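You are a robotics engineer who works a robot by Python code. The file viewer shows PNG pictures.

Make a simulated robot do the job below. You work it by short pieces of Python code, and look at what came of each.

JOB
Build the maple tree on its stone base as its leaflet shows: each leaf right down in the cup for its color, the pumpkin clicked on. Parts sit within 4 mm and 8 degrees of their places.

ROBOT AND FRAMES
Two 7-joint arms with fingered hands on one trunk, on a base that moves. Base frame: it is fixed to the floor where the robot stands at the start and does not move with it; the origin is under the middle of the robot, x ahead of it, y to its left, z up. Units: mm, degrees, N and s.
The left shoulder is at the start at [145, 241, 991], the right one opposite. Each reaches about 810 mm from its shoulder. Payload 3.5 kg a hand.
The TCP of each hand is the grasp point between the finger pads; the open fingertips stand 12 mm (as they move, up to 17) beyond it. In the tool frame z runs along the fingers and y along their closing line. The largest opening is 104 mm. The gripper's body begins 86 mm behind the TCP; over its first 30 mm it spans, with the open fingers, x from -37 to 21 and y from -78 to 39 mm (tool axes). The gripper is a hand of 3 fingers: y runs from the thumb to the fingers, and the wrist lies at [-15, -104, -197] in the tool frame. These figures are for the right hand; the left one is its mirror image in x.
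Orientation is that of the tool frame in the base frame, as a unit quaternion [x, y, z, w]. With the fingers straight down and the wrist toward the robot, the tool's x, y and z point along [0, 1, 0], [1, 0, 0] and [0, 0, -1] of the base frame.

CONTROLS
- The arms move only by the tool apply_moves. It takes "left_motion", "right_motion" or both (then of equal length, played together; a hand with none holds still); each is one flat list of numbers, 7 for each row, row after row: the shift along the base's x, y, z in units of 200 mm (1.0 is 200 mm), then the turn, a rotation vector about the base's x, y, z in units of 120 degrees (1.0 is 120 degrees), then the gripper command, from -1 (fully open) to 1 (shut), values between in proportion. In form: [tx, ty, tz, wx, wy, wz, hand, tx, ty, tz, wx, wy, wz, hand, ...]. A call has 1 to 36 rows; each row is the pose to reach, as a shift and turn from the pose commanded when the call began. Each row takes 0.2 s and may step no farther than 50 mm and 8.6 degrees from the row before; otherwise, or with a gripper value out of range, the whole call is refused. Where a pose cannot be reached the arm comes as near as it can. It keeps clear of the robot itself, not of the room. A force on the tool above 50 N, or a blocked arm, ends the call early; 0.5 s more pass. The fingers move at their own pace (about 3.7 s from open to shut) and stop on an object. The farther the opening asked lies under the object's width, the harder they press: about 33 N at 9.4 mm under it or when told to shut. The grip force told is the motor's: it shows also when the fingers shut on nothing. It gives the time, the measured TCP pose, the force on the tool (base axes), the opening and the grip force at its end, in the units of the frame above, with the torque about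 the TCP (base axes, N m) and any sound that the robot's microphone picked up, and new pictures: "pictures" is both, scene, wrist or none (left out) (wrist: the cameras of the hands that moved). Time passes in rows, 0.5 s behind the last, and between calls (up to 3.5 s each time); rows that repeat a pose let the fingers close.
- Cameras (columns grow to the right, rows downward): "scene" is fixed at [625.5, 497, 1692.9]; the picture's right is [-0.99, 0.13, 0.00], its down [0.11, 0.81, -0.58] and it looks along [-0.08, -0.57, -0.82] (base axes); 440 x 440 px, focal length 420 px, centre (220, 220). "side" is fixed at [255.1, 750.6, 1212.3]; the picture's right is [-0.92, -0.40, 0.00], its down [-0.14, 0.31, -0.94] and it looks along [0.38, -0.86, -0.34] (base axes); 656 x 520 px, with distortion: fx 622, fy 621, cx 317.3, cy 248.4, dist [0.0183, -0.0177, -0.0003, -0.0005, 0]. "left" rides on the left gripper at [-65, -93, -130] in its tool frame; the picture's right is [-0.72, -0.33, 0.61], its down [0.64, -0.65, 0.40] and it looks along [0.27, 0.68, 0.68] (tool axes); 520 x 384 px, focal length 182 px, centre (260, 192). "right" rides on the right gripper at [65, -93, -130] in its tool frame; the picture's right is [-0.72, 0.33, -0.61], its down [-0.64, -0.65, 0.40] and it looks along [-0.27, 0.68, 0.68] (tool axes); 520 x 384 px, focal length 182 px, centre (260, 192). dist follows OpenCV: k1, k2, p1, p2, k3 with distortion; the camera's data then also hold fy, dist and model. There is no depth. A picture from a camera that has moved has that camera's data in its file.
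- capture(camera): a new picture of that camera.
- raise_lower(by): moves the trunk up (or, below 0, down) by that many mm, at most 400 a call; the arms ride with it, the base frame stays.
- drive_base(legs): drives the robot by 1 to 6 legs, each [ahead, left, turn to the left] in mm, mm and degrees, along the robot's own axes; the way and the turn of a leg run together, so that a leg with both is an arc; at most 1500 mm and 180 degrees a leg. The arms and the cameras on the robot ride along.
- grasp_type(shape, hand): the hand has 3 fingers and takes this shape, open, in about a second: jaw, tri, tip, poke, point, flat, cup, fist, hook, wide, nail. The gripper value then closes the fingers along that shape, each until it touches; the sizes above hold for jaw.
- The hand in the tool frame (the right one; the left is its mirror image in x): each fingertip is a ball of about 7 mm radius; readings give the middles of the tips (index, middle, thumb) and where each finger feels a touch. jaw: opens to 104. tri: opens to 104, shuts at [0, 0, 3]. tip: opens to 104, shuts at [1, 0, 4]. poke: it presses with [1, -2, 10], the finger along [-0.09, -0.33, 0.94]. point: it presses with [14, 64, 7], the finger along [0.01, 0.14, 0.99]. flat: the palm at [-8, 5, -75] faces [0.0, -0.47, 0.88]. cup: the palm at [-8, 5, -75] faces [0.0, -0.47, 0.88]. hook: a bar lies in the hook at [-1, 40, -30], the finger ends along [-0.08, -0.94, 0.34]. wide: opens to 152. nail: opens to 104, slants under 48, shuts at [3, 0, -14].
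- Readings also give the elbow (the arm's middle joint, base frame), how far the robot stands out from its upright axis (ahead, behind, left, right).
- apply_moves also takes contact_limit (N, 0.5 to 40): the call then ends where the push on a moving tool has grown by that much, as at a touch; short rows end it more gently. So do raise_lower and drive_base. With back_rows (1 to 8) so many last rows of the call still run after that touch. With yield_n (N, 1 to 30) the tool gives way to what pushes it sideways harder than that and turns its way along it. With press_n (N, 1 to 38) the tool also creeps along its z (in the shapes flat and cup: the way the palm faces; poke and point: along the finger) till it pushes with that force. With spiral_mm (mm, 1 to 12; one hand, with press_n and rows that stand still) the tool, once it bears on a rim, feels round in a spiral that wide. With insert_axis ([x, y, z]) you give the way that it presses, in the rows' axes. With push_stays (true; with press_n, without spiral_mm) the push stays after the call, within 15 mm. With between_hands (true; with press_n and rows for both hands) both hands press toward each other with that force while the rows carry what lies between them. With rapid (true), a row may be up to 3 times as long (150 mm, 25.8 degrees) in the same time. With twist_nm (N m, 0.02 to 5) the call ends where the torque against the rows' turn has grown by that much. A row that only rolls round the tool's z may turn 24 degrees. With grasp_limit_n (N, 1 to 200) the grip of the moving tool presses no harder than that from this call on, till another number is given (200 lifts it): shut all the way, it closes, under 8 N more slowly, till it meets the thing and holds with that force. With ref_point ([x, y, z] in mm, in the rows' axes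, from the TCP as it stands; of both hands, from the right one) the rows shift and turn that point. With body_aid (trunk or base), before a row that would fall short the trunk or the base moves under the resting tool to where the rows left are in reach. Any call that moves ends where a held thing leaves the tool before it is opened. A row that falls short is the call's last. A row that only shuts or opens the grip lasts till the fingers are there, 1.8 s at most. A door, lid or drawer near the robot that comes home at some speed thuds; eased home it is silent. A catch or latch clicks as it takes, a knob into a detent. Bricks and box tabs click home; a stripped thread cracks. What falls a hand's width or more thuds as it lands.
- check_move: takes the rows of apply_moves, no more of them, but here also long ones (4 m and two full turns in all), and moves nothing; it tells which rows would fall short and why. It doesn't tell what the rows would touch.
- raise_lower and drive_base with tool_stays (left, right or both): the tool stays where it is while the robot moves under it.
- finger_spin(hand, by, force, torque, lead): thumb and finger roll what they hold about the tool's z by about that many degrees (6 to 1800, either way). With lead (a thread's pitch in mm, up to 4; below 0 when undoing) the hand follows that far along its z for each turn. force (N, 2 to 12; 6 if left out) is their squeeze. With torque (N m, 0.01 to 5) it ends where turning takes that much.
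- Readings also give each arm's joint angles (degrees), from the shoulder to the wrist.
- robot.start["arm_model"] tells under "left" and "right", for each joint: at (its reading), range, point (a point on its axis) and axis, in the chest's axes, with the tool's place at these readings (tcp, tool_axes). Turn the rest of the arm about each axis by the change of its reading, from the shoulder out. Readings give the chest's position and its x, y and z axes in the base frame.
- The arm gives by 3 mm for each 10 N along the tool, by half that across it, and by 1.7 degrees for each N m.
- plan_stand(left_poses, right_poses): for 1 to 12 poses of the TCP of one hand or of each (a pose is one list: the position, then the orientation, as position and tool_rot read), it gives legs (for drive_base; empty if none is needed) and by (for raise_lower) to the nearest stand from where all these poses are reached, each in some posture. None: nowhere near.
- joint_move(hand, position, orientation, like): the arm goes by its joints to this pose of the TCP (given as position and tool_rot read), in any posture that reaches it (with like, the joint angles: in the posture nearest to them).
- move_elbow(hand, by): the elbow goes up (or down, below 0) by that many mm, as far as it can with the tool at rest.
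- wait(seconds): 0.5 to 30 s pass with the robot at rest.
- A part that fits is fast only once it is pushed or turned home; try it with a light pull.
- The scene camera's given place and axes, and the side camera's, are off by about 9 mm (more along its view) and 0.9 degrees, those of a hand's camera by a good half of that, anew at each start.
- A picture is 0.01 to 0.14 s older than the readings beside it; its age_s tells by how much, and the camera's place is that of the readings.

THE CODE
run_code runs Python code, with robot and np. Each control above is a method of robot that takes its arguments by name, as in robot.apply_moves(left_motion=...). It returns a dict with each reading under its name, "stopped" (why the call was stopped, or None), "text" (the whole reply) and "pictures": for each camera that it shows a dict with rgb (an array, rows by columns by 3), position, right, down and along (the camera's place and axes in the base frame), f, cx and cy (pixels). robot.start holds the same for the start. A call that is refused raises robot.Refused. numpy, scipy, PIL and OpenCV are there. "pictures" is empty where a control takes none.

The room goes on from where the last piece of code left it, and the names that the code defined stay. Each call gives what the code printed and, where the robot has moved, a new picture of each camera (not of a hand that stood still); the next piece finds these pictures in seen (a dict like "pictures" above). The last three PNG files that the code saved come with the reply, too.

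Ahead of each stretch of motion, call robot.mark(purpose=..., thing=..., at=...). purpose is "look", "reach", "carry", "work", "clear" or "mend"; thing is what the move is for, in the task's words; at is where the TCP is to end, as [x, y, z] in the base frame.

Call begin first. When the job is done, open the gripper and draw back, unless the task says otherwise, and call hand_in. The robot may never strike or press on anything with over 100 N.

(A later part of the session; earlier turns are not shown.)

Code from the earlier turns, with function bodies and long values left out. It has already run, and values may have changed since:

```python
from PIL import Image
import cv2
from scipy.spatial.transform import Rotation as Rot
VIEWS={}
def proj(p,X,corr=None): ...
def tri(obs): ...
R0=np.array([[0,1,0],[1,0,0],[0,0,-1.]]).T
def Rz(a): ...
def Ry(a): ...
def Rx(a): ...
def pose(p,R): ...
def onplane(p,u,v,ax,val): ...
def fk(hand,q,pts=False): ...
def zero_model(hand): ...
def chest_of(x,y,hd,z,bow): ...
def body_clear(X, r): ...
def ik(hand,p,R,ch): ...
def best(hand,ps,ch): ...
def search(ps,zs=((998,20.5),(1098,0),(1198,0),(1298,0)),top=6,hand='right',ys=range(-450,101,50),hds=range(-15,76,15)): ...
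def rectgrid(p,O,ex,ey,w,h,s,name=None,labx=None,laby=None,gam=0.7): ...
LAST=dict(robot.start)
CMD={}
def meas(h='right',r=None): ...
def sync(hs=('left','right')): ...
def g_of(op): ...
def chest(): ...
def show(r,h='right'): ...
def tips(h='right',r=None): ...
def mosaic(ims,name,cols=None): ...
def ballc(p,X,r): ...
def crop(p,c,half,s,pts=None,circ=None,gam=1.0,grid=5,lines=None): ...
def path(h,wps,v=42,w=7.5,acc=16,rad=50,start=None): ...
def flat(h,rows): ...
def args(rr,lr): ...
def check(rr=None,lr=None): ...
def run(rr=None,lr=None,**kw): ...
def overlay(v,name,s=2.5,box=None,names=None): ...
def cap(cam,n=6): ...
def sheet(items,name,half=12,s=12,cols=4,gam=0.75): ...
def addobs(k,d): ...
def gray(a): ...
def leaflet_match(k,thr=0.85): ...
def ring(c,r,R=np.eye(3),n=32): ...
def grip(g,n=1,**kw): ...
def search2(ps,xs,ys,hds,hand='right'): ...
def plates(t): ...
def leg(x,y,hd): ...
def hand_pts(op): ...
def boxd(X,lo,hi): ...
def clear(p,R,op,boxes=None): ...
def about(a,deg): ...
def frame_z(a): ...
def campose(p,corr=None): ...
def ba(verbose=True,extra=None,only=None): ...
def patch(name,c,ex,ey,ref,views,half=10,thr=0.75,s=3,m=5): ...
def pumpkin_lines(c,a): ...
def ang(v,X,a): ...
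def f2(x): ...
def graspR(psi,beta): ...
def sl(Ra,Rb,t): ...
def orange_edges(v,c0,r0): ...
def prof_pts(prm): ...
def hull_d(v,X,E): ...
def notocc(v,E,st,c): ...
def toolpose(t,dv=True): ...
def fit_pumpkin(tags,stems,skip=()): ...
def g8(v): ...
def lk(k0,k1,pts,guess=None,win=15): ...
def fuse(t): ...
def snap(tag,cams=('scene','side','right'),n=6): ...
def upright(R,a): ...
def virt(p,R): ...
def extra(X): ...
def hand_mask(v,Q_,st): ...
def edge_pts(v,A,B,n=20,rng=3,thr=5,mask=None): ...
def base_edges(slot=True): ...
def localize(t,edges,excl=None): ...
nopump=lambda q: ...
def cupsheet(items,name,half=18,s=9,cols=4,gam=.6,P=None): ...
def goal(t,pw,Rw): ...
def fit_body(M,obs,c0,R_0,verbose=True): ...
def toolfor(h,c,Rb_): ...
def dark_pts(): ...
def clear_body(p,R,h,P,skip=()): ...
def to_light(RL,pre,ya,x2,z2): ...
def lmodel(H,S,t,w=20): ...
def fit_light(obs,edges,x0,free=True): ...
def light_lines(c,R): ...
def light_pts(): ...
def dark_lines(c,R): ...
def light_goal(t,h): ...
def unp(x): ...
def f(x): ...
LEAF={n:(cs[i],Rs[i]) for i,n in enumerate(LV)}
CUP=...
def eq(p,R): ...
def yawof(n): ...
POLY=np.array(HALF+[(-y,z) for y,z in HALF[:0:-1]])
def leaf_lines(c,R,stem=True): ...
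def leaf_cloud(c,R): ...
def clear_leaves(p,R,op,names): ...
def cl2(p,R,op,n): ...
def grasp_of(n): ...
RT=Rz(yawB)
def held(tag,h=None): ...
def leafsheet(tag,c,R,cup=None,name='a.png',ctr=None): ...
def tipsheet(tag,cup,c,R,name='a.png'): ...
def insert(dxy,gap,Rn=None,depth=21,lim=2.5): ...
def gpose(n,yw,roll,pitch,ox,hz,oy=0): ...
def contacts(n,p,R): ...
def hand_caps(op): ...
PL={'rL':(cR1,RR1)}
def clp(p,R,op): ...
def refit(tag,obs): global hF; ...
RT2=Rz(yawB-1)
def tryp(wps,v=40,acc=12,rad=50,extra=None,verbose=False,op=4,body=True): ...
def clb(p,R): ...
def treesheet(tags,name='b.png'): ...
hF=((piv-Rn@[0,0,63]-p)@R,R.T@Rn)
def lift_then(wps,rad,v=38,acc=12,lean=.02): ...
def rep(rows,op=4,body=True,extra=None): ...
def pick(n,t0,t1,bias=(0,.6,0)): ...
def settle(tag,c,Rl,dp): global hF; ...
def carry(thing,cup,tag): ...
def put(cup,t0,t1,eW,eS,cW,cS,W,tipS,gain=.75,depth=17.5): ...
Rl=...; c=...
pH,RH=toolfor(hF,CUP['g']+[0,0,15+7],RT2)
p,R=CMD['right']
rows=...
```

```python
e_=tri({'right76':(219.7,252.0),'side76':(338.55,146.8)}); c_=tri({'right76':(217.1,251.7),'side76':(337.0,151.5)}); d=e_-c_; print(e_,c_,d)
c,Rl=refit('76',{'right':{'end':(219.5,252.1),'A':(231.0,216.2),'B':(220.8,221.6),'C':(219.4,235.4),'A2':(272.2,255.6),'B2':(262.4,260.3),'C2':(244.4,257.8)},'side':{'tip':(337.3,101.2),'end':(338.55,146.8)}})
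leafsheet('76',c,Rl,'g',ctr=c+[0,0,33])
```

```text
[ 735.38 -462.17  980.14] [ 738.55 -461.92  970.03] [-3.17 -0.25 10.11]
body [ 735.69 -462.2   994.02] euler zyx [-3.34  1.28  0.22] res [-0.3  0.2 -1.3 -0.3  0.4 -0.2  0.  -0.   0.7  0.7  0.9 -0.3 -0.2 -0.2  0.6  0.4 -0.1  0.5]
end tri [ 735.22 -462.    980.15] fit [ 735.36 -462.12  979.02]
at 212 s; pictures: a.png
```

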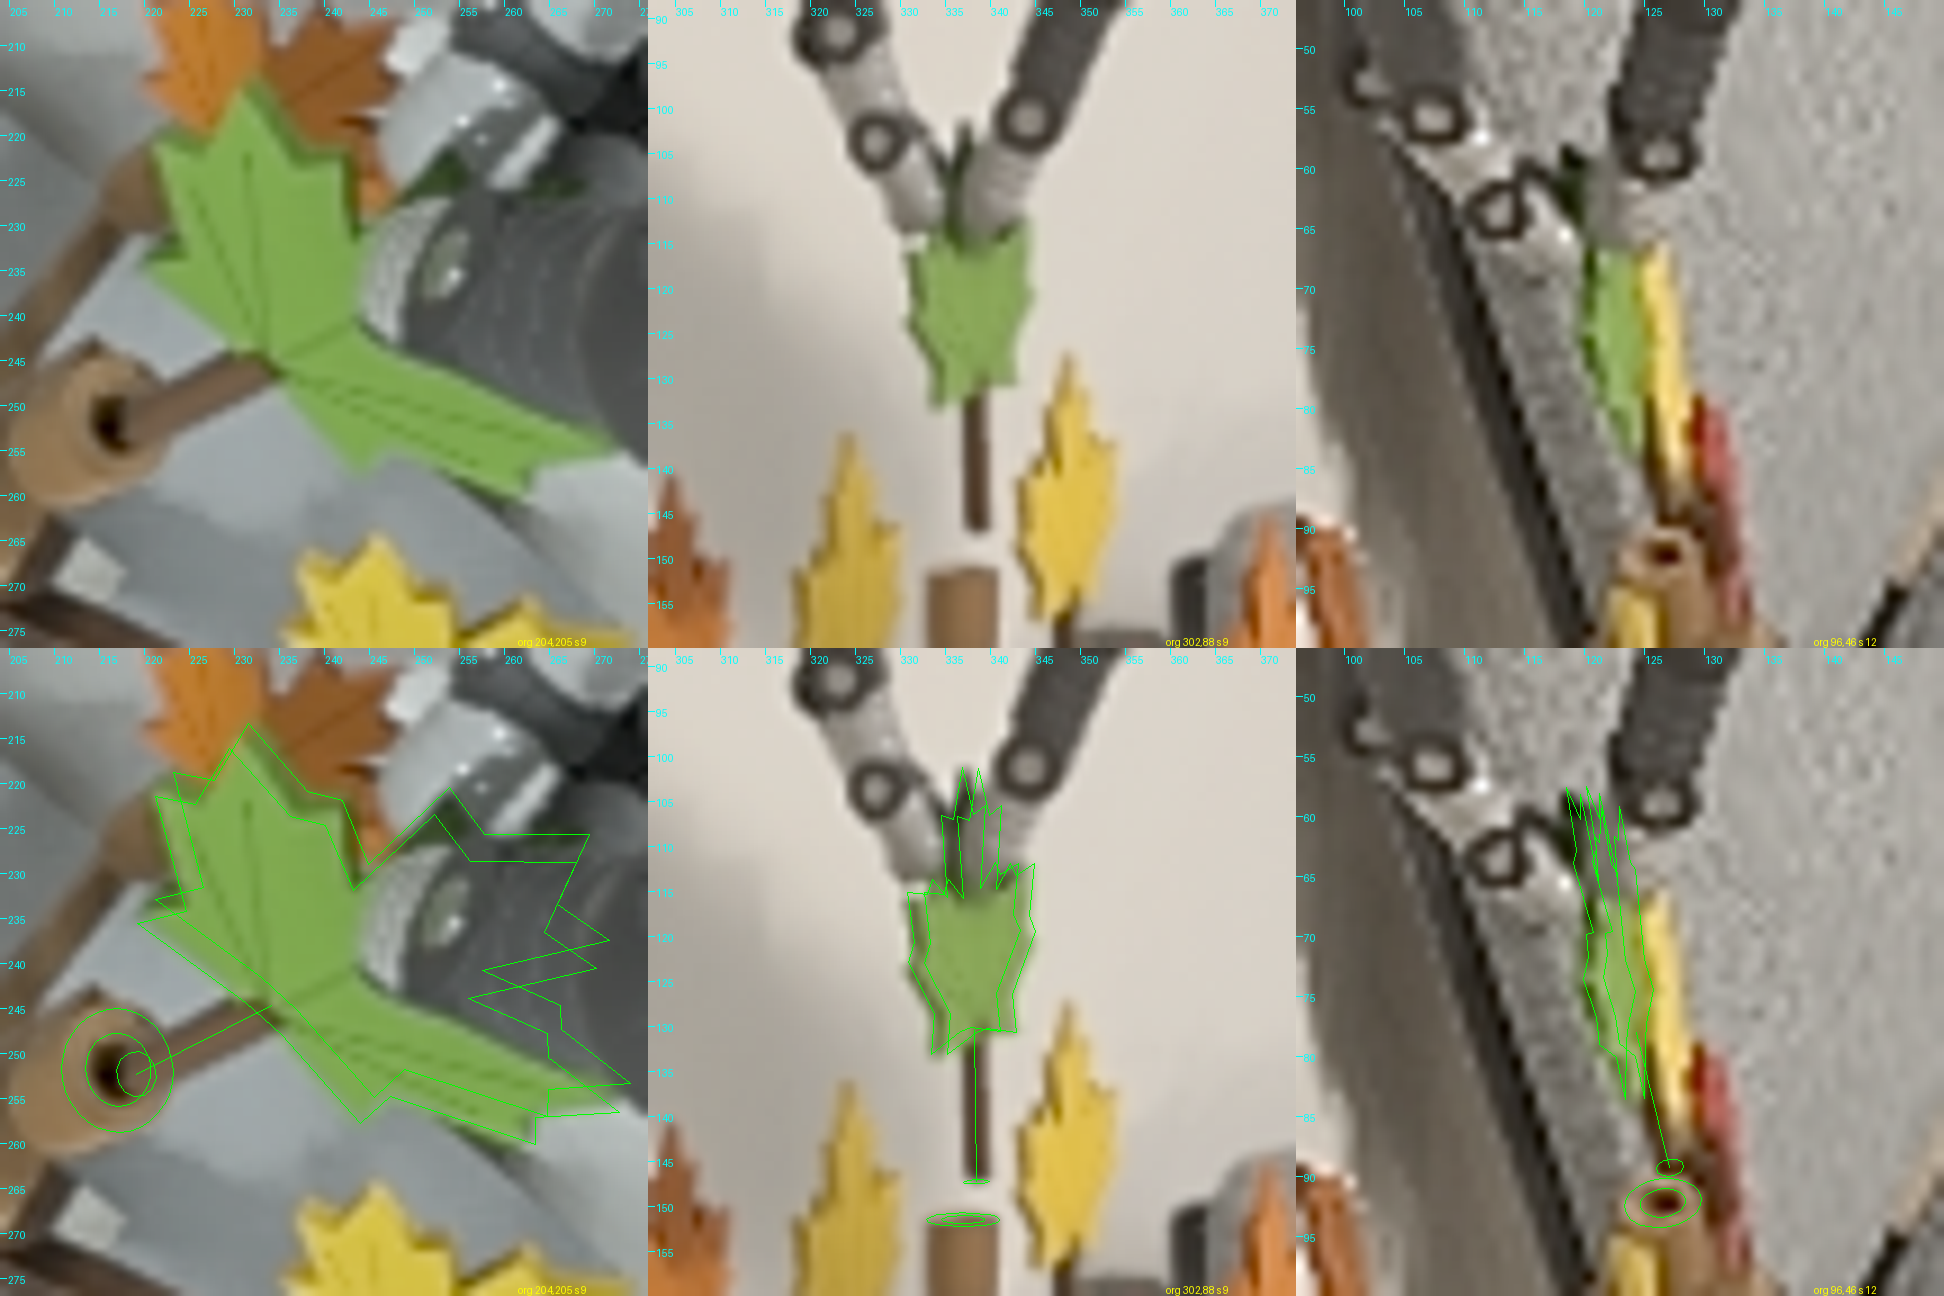

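```python
dR=Rz(1.3)@Ry(-1.5); v=toolpose('76')[0]-e_; sh=-d*[.95,.7,0]+(dR@v-v); print(sh)
p,R=CMD['right']; Rn=dR@R; gap=9.7
rows=[(p+sh*.6+[0,0,-1.5],sl(R,Rn,.6),1.0)]+[(p+sh+[0,0,-z],Rn,1.0) for z in (4,7,10.5,14,17.5,21,24,26.2,27.8,gap+19.2)]
r=run(rows,contact_limit=2.5); CMD['right']=(CMD['right'][0],Rn)
snap('77'); c,Rl=held('77'); print(c-CUP['g'],Rot.from_matrix(Rl).as_euler('ZYX',degrees=True))
print(np.mean([robot.capture(camera='scene')['right_contact_force'] for i in range(6)],axis=0))
leafsheet('77',c,Rl,'g'); treesheet(['76','77'])
```

```text
[0.92 0.22 0.08]
t 215.2 stopped stopped in row 11 (right hand): the force on the tool changed by as much as was asked; the commanded pose now lies on the row's line, as far along as the tool got 
  right [ 740.9 -460.4 1032.1] rot [ 0.65 -3.24  4.46] F [0.0, -0.2, 0.9] M [0.01, -0.02, -0.02] open 1.6 grip 7.6
  q [116.4, 77.1, -106.9, 95.9, 62.0, -65.3, 56.2] elbow [434.5, -690.0, 1214.5] tips [[5.7, 6.7, 4.1], [-11.6, 6.5, 4.2], [0.4, -8.4, 1.8]]
   right_touch : [[5.5, 1.9, 3.6], [-11.7, -0.1, 2.9], [-0.9, -2.9, 2.6]]
   right joints allow a turn about the tool's z of : [110.0, -100.0]
   stopped in row 11 (right hand) : the force on the tool changed by as much as was asked; the commanded pose now lies on the row's line, as far along as the tool got
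  err right [ 0.58 -2.19  2.9 ]
[-0.8  -0.98 -1.82] [-2.09 -0.07  0.11]
Traceback (most recent call last):
  File "code142", line 7, in <module>
    print(np.mean([robot.capture(camera='scene')['right_contact_force'] for i in range(6)],axis=0))
                   ~~~~~~~~~~~~~~~~~~~~~~~~~~~~~^^^^^^^^^^^^^^^^^^^^^^^
KeyError: 'right_contact_force'
at 215 s; pictures: scene, right, side
```

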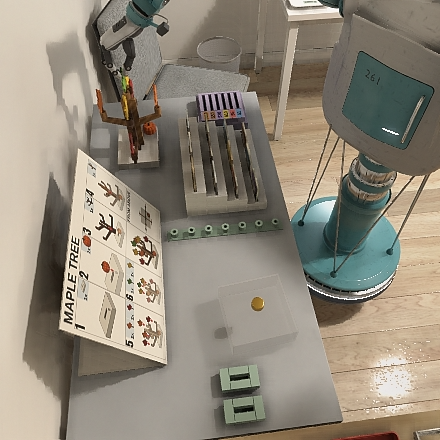

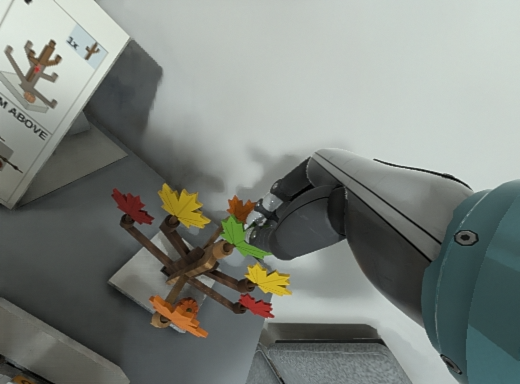

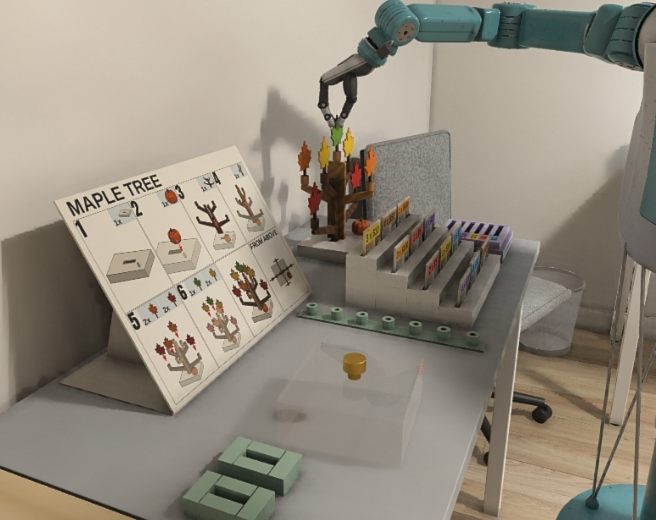

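```python
PL['g']=(CUP['g']+[0,0,-3.3],RT)
leafsheet('77',*PL['g'],'g',ctr=CUP['g']+[0,0,28]); treesheet(['76','77'])
```

```text
at 215 s; pictures: a.png, b.png
```

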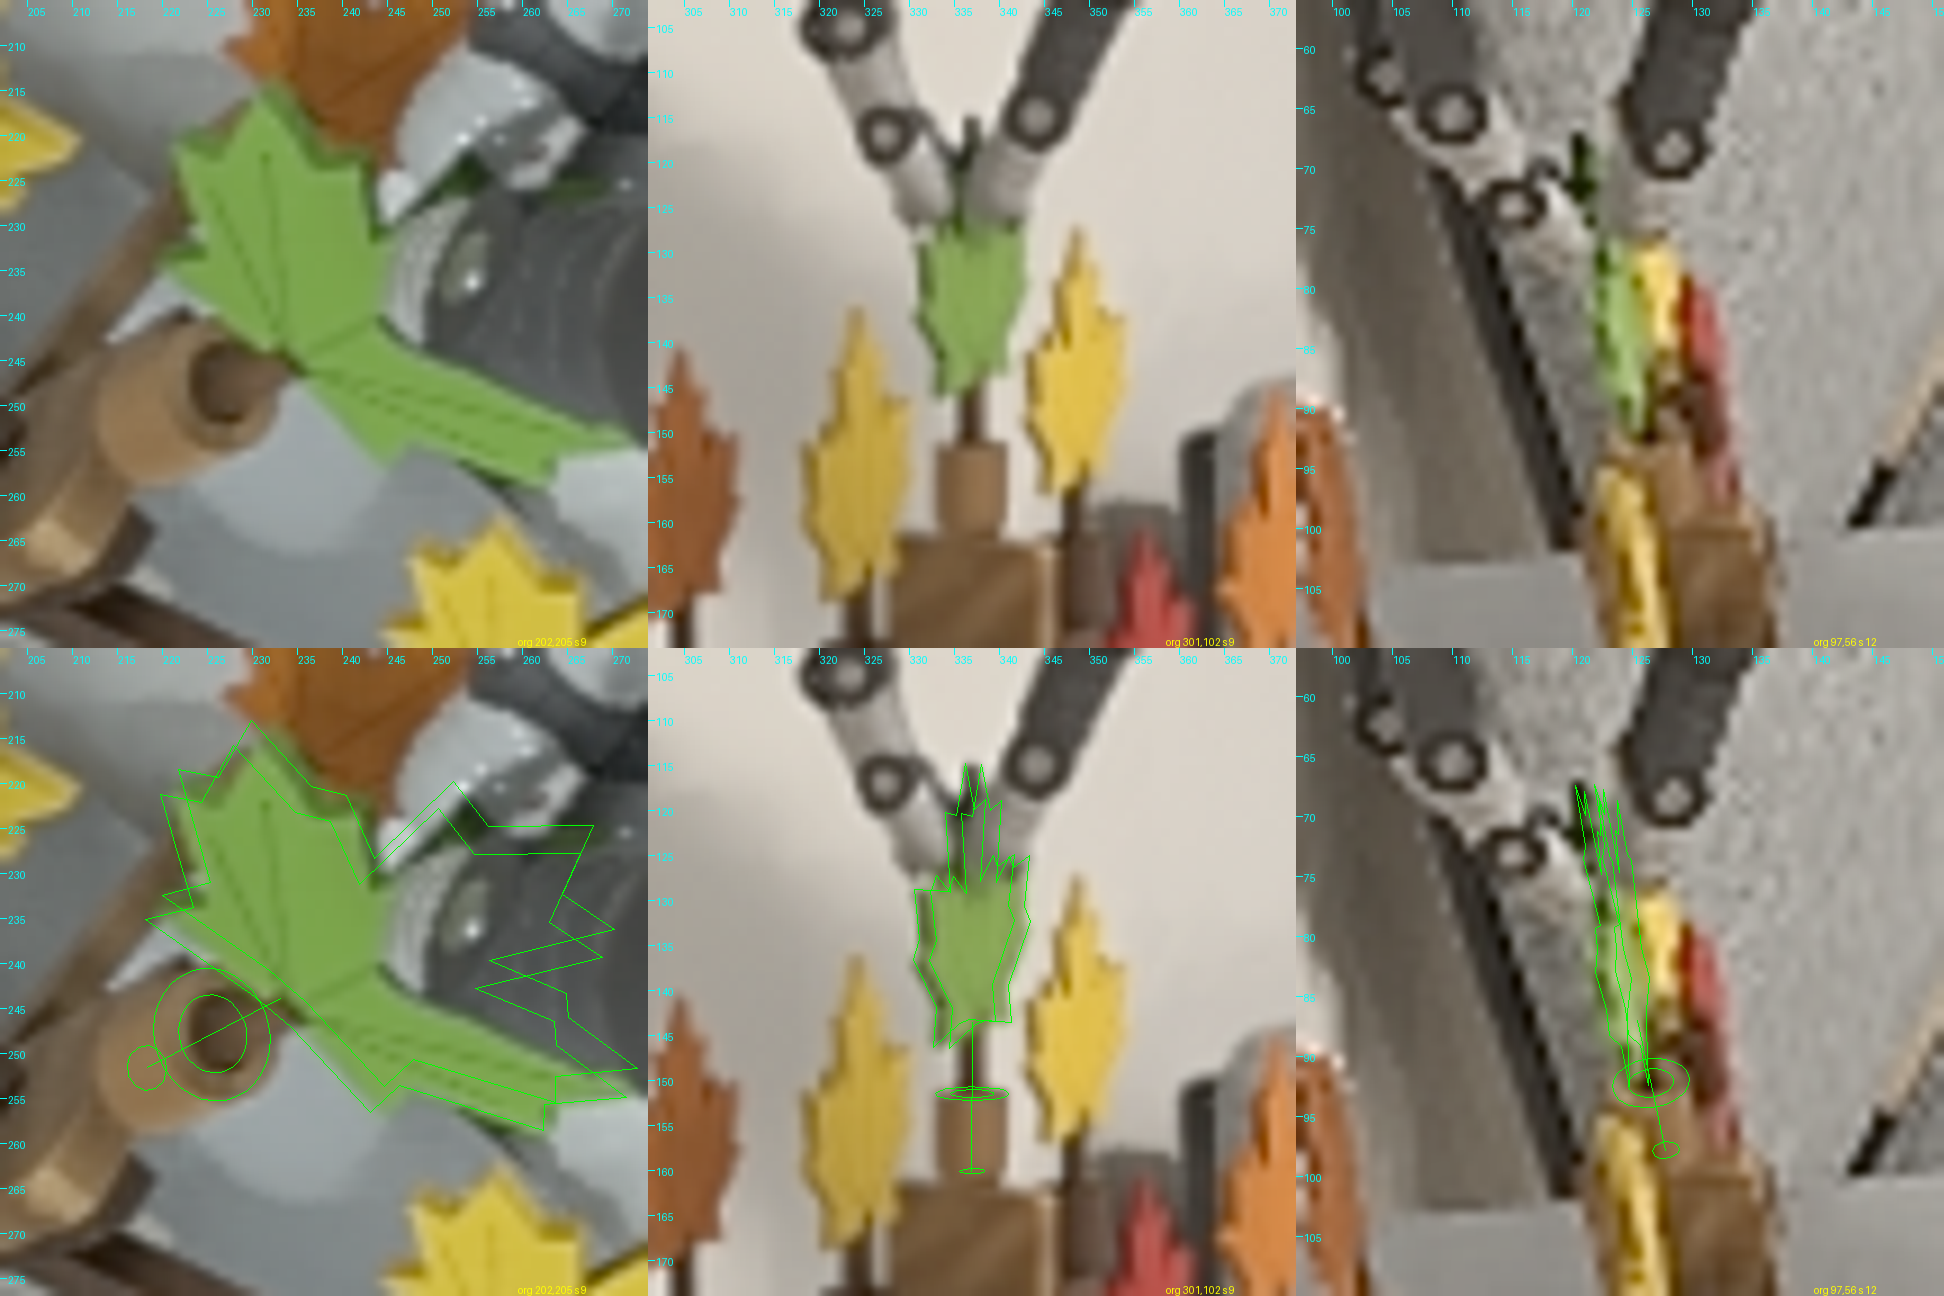

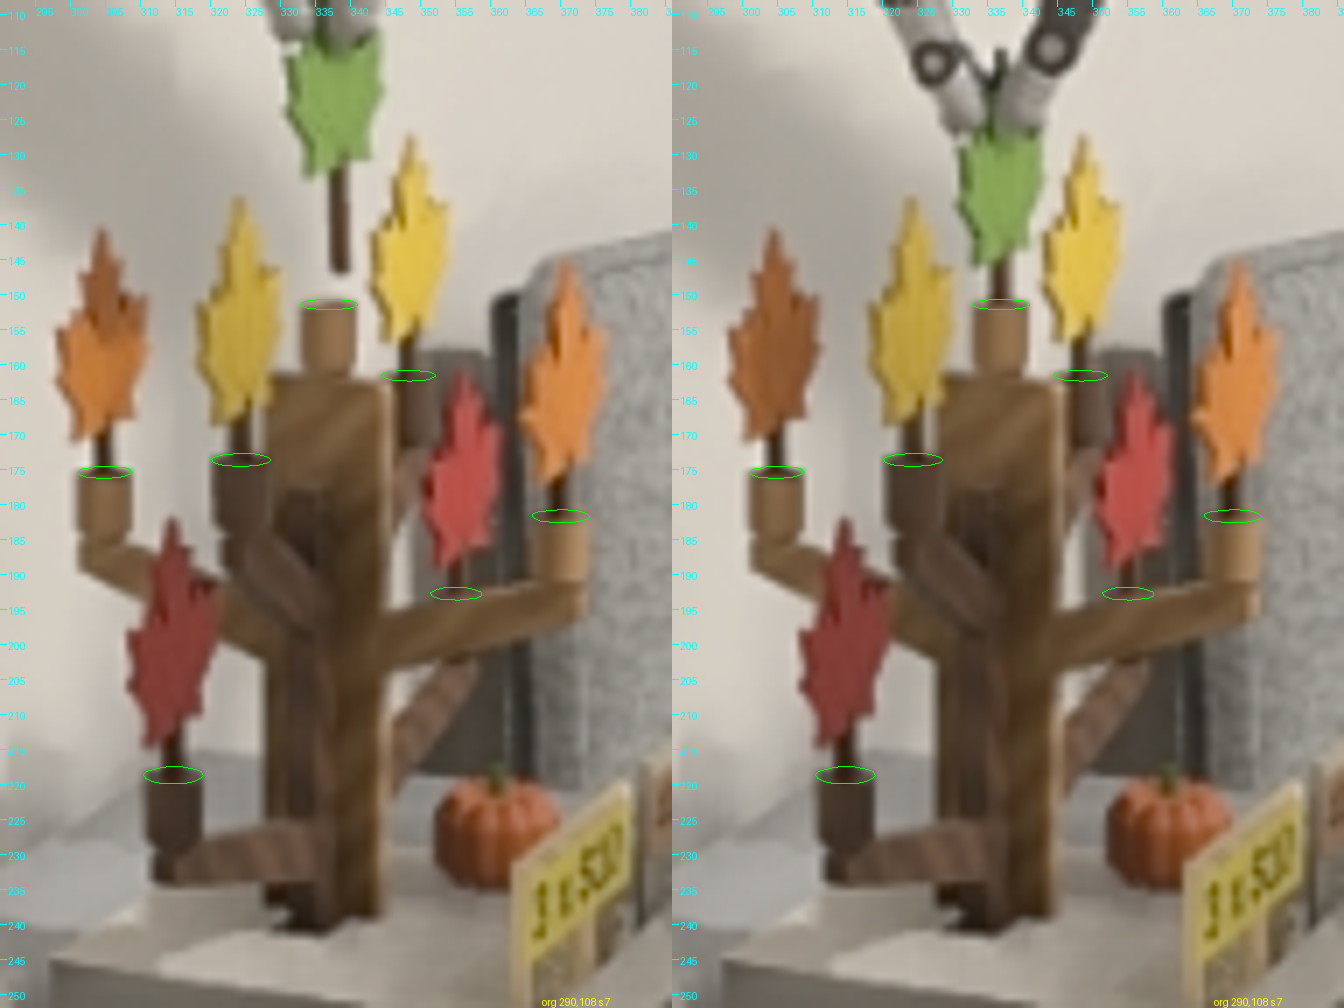

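```python
robot.mark(purpose='clear',thing='green leaf',at=[float(x) for x in CMD['right'][0].round(0)])
r=grip(g_of(16),1); snap('78'); leafsheet('78',*PL['g'],'g',ctr=CUP['g']+[0,0,30])
p,R=CMD['right']; pE=np.array([610,-370,1120.])
rows=path('right',[(p+[0,0,70],R,g_of(30)),(pE,Rz(0)@Ry(-4)@R0,-1.0)],v=30,acc=10,rad=[28])
rep(rows,60,False)
```

```text
t 216.3 stopped None 
  right [ 741.  -460.3 1031.7] rot [ 0.65 -3.24  4.46] F [-0.1, 0.7, -0.4] M [-0.02, 0.0, 0.0] open 14.7 grip 0.1
  q [116.4, 77.1, -106.9, 95.9, 62.0, -65.3, 56.2] elbow [434.5, -690.0, 1214.5] tips [[5.6, 15.4, 3.7], [-11.5, 14.2, 3.5], [-0.4, -14.9, 3.2]]
   left_mean force : [-0.08, -0.19, 0.18]
   right_mean force : [-0.01, -0.02, 0.75]
   right joints allow a turn about the tool's z of : [110.0, -100.0]
  err right [ 0.1  0.1 -0.4]
[ 741. -460. 1037.] (54.9, 'ltop', 6) (26.3, 'g') 
[ 741. -460. 1050.] (68.1, 'ltop', 6) (26.3, 'g') 
[ 741. -460. 1073.] (89.9, 'ltop', 6) (32.4, 'g') 
[ 734. -455. 1098.] (116.0, 'ltop', 6) (50.6, 'g') 
[ 712. -440. 1106.] (125.7, 'ltop', 3) (51.5, 'g') 
[ 689. -425. 1109.] (130.1, 'ltop', 3) (59.4, 'g') 
[ 666. -409. 1112.] (136.6, 'ltop', 3) (76.0, 'g') 
[ 644. -393. 1115.] (147.6, 'ltop', 3) (97.2, 'g') 
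[ 625. -381. 1118.] (159.2, 'ltop', 3) (115.5, 'g') 
[ 614. -373. 1119.] (167.4, 'ltop', 3) (127.4, 'g') 
[ 610. -370. 1120.] (170.6, 'ltop', 3) (131.8, 'g') 
11 every row is in reach
at 216 s; pictures: scene, right, side, a.png
```

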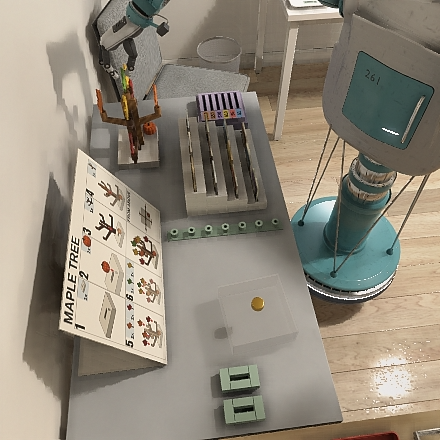

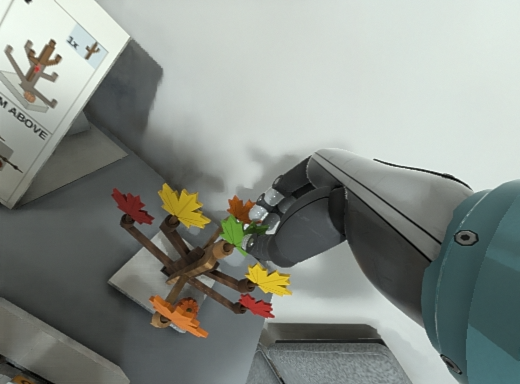

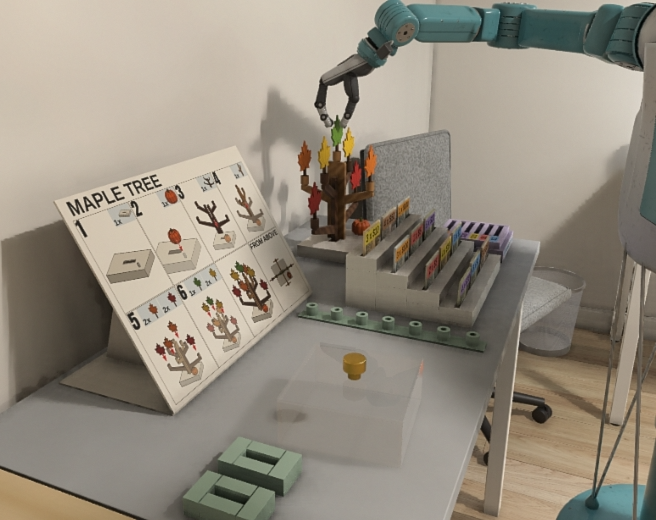

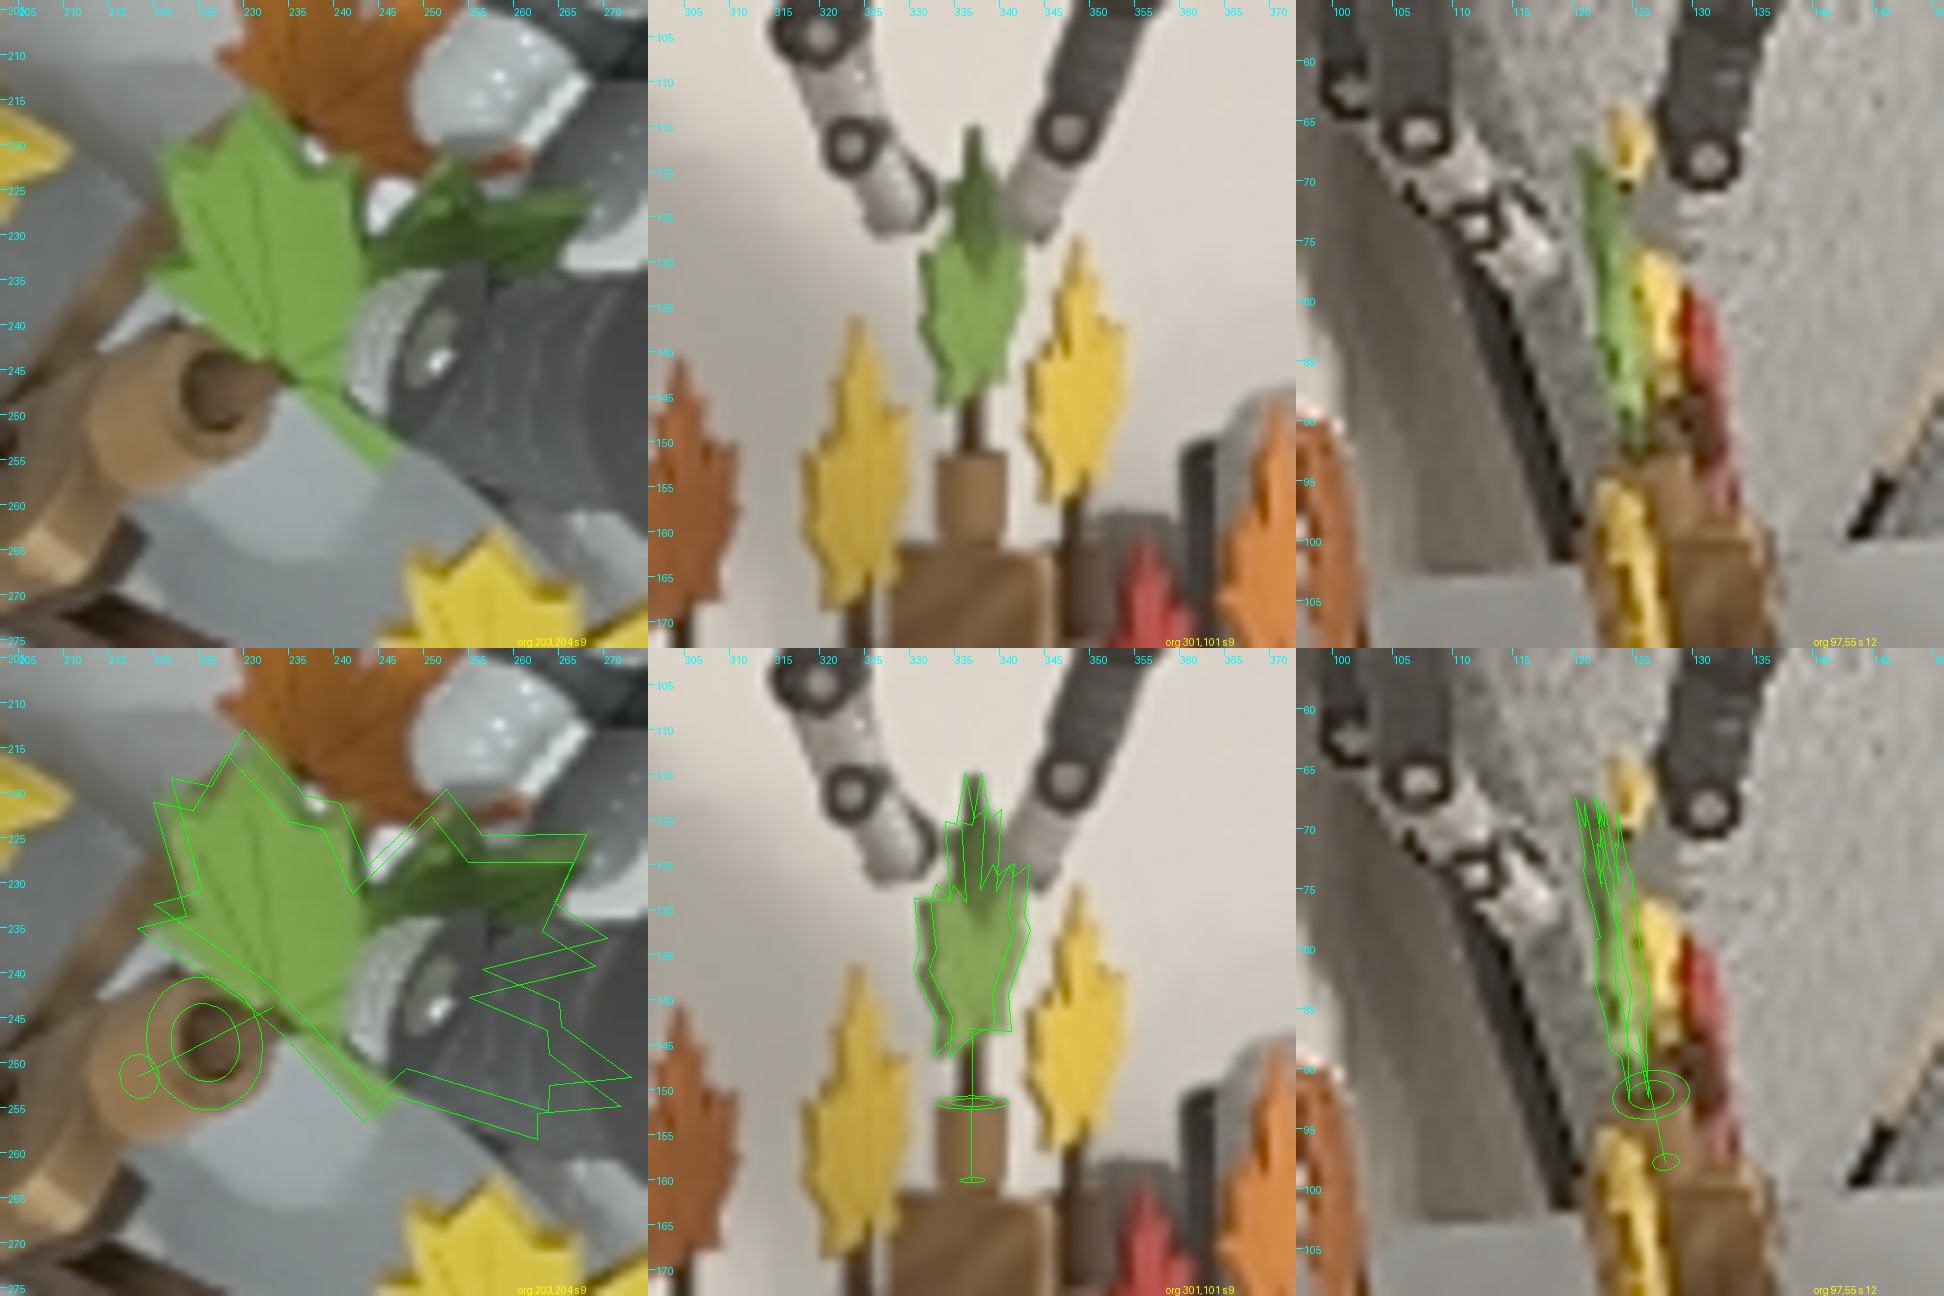

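```python
from scipy.ndimage import gaussian_filter
HUE={'r':(0,11,.42),'o':(26,9,.60),'y':(51,11,.48),'g':(92,22,.35)}
def cmask(rgb,k,S=4):
    im=cv2.resize(rgb,None,fx=S,fy=S,interpolation=cv2.INTER_CUBIC).astype(np.float32)/255
    h=cv2.cvtColor(im,cv2.COLOR_RGB2HSV); h0,dh,s0=HUE[k]
    return ((np.abs((h[...,0]-h0+180)%360-180)<dh)&(h[...,1]>s0)&(h[...,2]>.16)).astype(np.float32)
def sil(v,c,R,box,off,S=4):
    W,H=(box[2]-box[0])*S*2,(box[3]-box[1])*S*2; m=np.zeros((H,W),np.uint8)
    F=[np.round(((proj(v,c+np.c_[np.full(len(POLY),x),POLY]@R.T)+off-box[:2])*S*2-.5)*16).astype(np.int32) for x in(-1.6,1.6)]
    for f in F: cv2.fillPoly(m,[f],255,cv2.LINE_AA,4)
    for i in range(len(POLY)):
        j=(i+1)%len(POLY); cv2.fillPoly(m,[np.array([F[0][i],F[0][j],F[1][j],F[1][i]])],255,cv2.LINE_AA,4)
    return cv2.resize(m.astype(np.float32)/255,None,fx=.5,fy=.5,interpolation=cv2.INTER_AREA)
def silfit(n,keys):
    c0=CUP[n]+[0,0,-3.3]; D=[]
    for k in keys:
        v=VIEWS[k]; q=proj(v,c0+np.c_[np.zeros(len(POLY)),POLY]@RT.T); box=np.r_[np.floor(q.min(0))-4,np.ceil(q.max(0))+4].astype(int)
        m=cmask(np.ascontiguousarray(v['rgb'][box[1]:box[3],box[0]:box[2]]),n[0])*cv2.dilate(sil(v,c0,RT,box,0),np.ones((21,21),np.uint8))
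        D.append((k,v,box,gaussian_filter(m,3)))
    def pose(x): return c0+x[:3],Rz(x[3])@Ry(x[4])@Rx(x[5])@RT
    def f(x):
        c,R=pose(x); return np.concatenate([((gaussian_filter(sil(v,c,R,box,x[6+2*i:8+2*i]),3)-m).ravel()) for i,(k,v,box,m) in enumerate(D)]+[x[6+2*i:8+2*i]*(20 if k[0]=='s' else 5) for i,(k,*_) in enumerate(D)])
    x=np.zeros(6+2*len(D))
    for it in range(8):
        r0=f(x); J=np.array([(f(x+.3*e)-f(x-.3*e))/.6 for e in np.eye(len(x))]).T; w=1/np.sqrt(1+(r0/.25)**2); w[-2*len(D):]=1
        x-=np.linalg.lstsq(J*w[:,None],r0*w,rcond=None)[0]
    c,R=pose(x); print(n,'off at cup',x[:3].round(1),'blade centre',((c+R@[0,0,42])-(c0+[0,0,42])).round(1),'yaw/pitch/roll',x[3:6].round(1),'total',round(float(np.degrees(Rot.from_matrix(R@RT.T).magnitude())),1))
    return [crop(v,(box[:2]+box[2:])/2,int(hh),270/(2*int(hh)),lines=leaf_lines(c,R,False),grid=20,gam=.8) for k,v,box,m in D for hh in [max(box[2:]-box[:2])/2+1]][:2]
VS={'rL':['right78','side78','right66','right61','right72','right56'],'rR':['right67','side78','right65','right78','right72'],'oF':['right67','side73','right65','right60'],'oN':['right78','side78','right66','right72'],'yL':['right78','side78','right76'],'yR':['right78','side78','right76','right72']}
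_c=crop
def crop(p,c,half,s,**k): return _c(p,c,half,max(1,int(round(s))),**k)
ims=[]
for n,ks in VS.items(): ims+=silfit(n,ks)
mosaic(ims,'a.png',6)
```

```text
rL off at cup [-0.2  0.8 -2.5] blade centre [-0.4  0.7 -2.5] yaw/pitch/roll [ 1.5 -0.3  0.2] total 1.5
rR off at cup [ 0.3 -1.3 -2.1] blade centre [ 0.3 -1.8 -2.1] yaw/pitch/roll [ 0.3 -0.   0.7] total 0.8
oF off at cup [ 6.1 -0.4 -4.1] blade centre [ 2.8 -1.  -4.2] yaw/pitch/roll [ 0.6 -4.6  0.7] total 4.7
oN off at cup [ 1.3 -0.9 -1.5] blade centre [ 1.2 -0.8 -1.5] yaw/pitch/roll [-0.9 -0.1 -0.1] total 0.9
yL off at cup [ 0.  -0.  -0.6] blade centre [ 0.1 -0.1 -0.6] yaw/pitch/roll [1.5 0.1 0.1] total 1.5
yR off at cup [ 0.2  0.3 -1.9] blade centre [ 0.4 -0.5 -1.9] yaw/pitch/roll [1.  0.3 1.1] total 1.5
at 216 s; pictures: a.png
```

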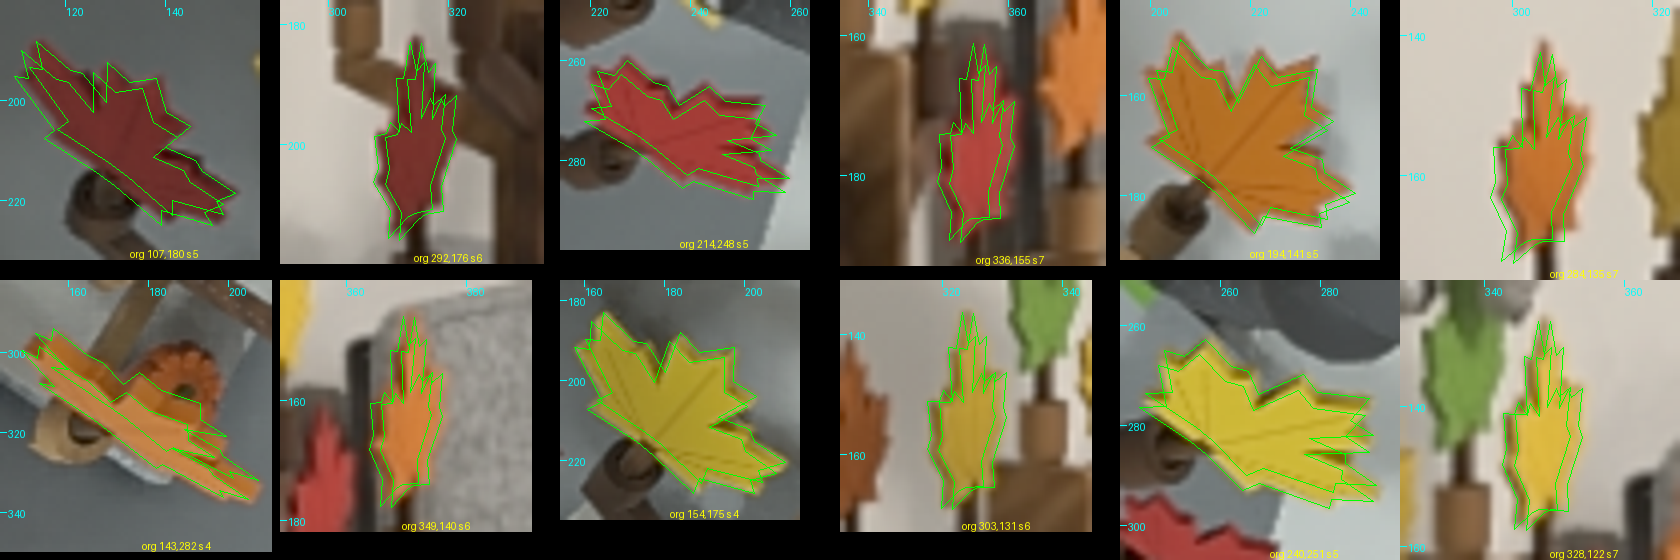

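```python
robot.mark(purpose='clear',thing='maple tree',at=[float(x) for x in pE])
r=run(rows); snap('79'); print(LAST['right_opening'])
L=sum([leaf_lines(CUP[k]+[0,0,-3.3],RT,False) for k in CUP],[])+[ring(CUP[k],8.5) for k in CUP]
v=VIEWS['side79']; mosaic([crop(v,(338,185),(50,76),7,gam=.75),crop(v,(338,185),(50,76),7,gam=.75,lines=L)],'a.png',2)
print([k for k in VIEWS][:8])
```

```text
t 219.1 stopped None 
  right [ 607.8 -369.5 1120.1] rot [ 0.08 -3.97  0.  ] F [-0.5, -0.7, 0.5] M [0.0, -0.02, -0.01] open 91.5 grip 0.0
  q [126.1, 67.8, -99.4, 120.0, 66.4, -95.5, 82.5] elbow [455.2, -658.1, 1254.6] tips [[5.9, 55.8, 4.0], [-11.6, 53.8, 4.1], [0.9, -53.6, 2.8]]
   right joints allow a turn about the tool's z of : [120.0, -200.0]
  err right [-2.2  0.5  0.1]
91.5
['scene0', 'side0', 'left0', 'right0', 'scene1', 'side1', 'scene2', 'side2']
at 225 s; pictures: scene, right, side, a.png
```

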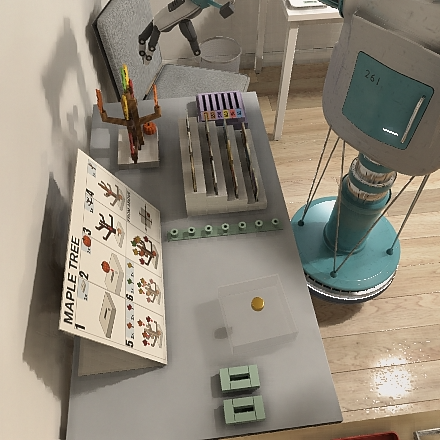

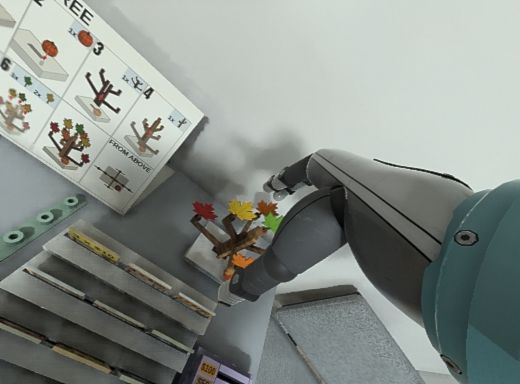

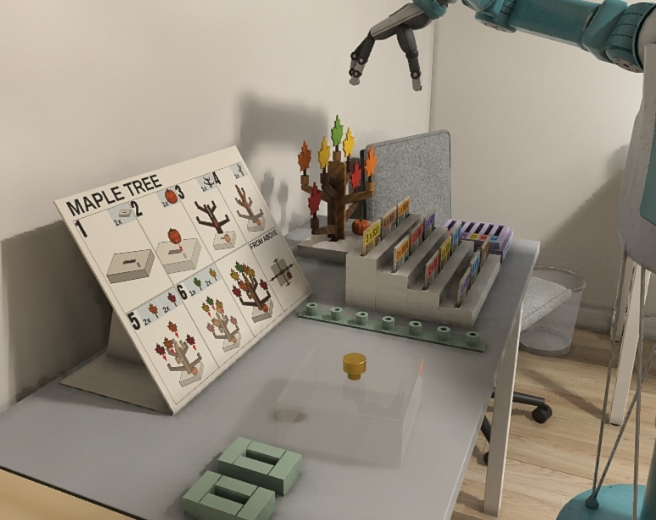

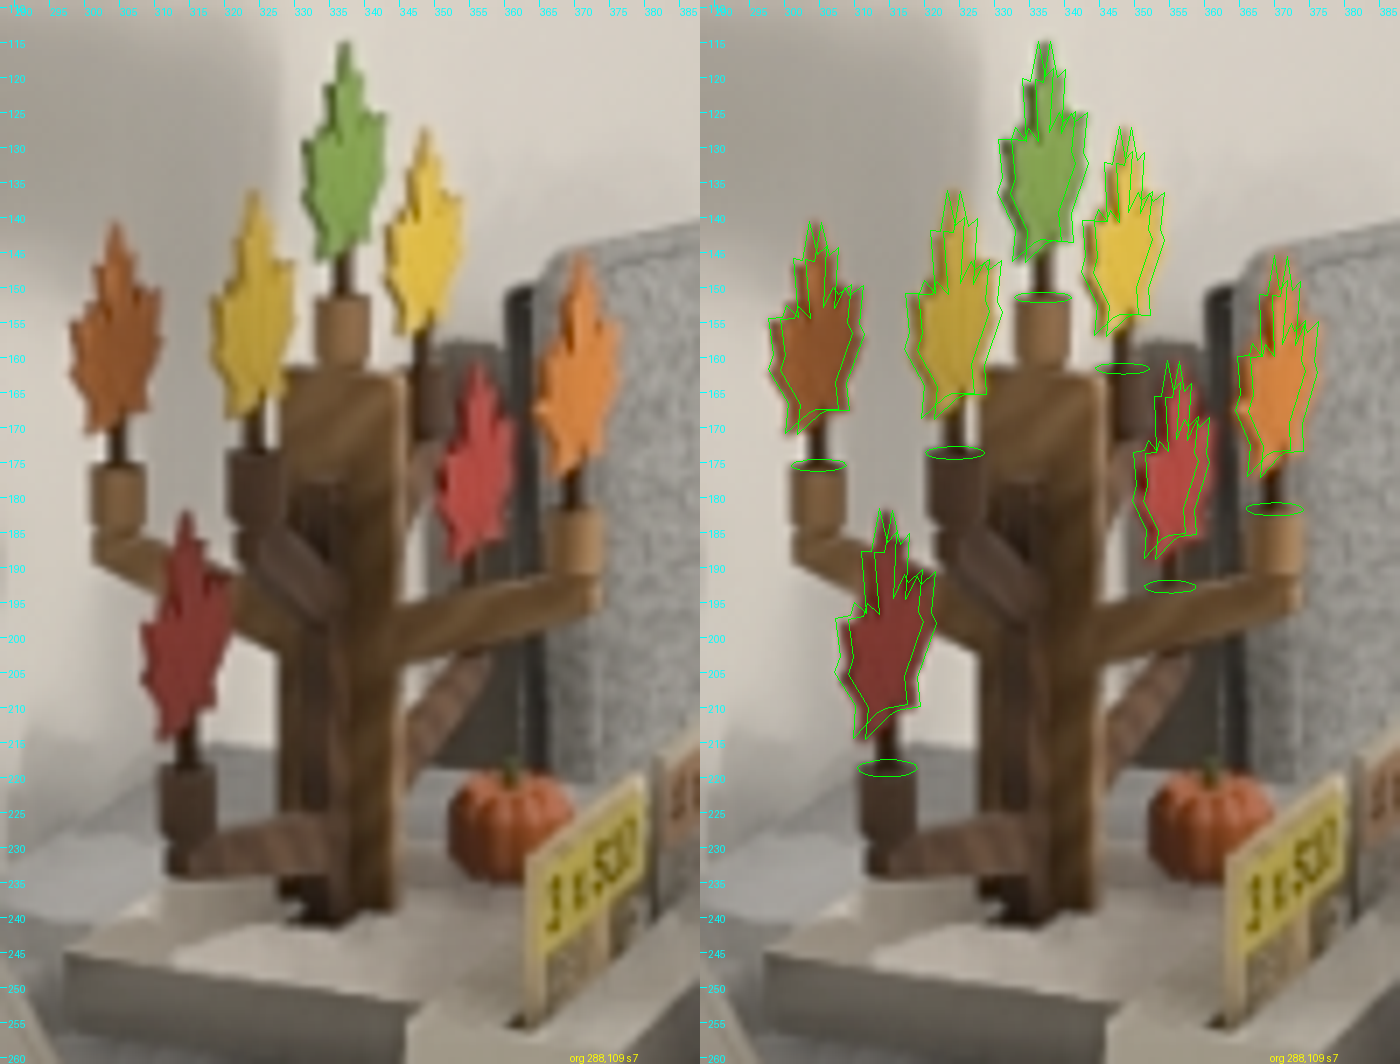

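```python
def cmask(rgb,k,S=4):
    im=cv2.resize(rgb,None,fx=S,fy=S,interpolation=cv2.INTER_CUBIC).astype(np.float32)/255
    h=cv2.cvtColor(im,cv2.COLOR_RGB2HSV); h0,dh,s0={'o':(26,12,.42),'g':(92,25,.25)}[k]
    return ((np.abs((h[...,0]-h0+180)%360-180)<dh)&(h[...,1]>s0)&(h[...,2]>(.42 if k=='o' else .2))).astype(np.float32)
ims=silfit('oF',['right67','side73','right65','right60'])+silfit('g',['side79','side78'])
v=VIEWS['right79']; ims.append(crop(v,(240,235),(55,45),6,lines=L,grid=20))
mosaic(ims,'c.png',3)
im=Image.fromarray(VIEWS['right64']['rgb']).crop((90,20,320,220)).resize((1150,1000),Image.LANCZOS).rotate(25,Image.BICUBIC); im.save('a.png')
mosaic([Image.fromarray(VIEWS[k]['rgb']).resize((int(VIEWS[k]['rgb'].shape[1]*1.3),int(VIEWS[k]['rgb'].shape[0]*1.3)),Image.BICUBIC) for k in('side0','side79','scene0','scene79')],'b.png',2)
```

```text
oF off at cup [ 2.1 -0.3 -2.5] blade centre [ 1.1 -0.7 -2.5] yaw/pitch/roll [-0.  -1.4  0.5] total 1.5
g off at cup [  4.8 -12.4  -3.2] blade centre [  4.8 -12.7  -3.2] yaw/pitch/roll [ 1.  -0.1  0.4] total 1.1
at 225 s; pictures: c.png, a.png, b.png
```

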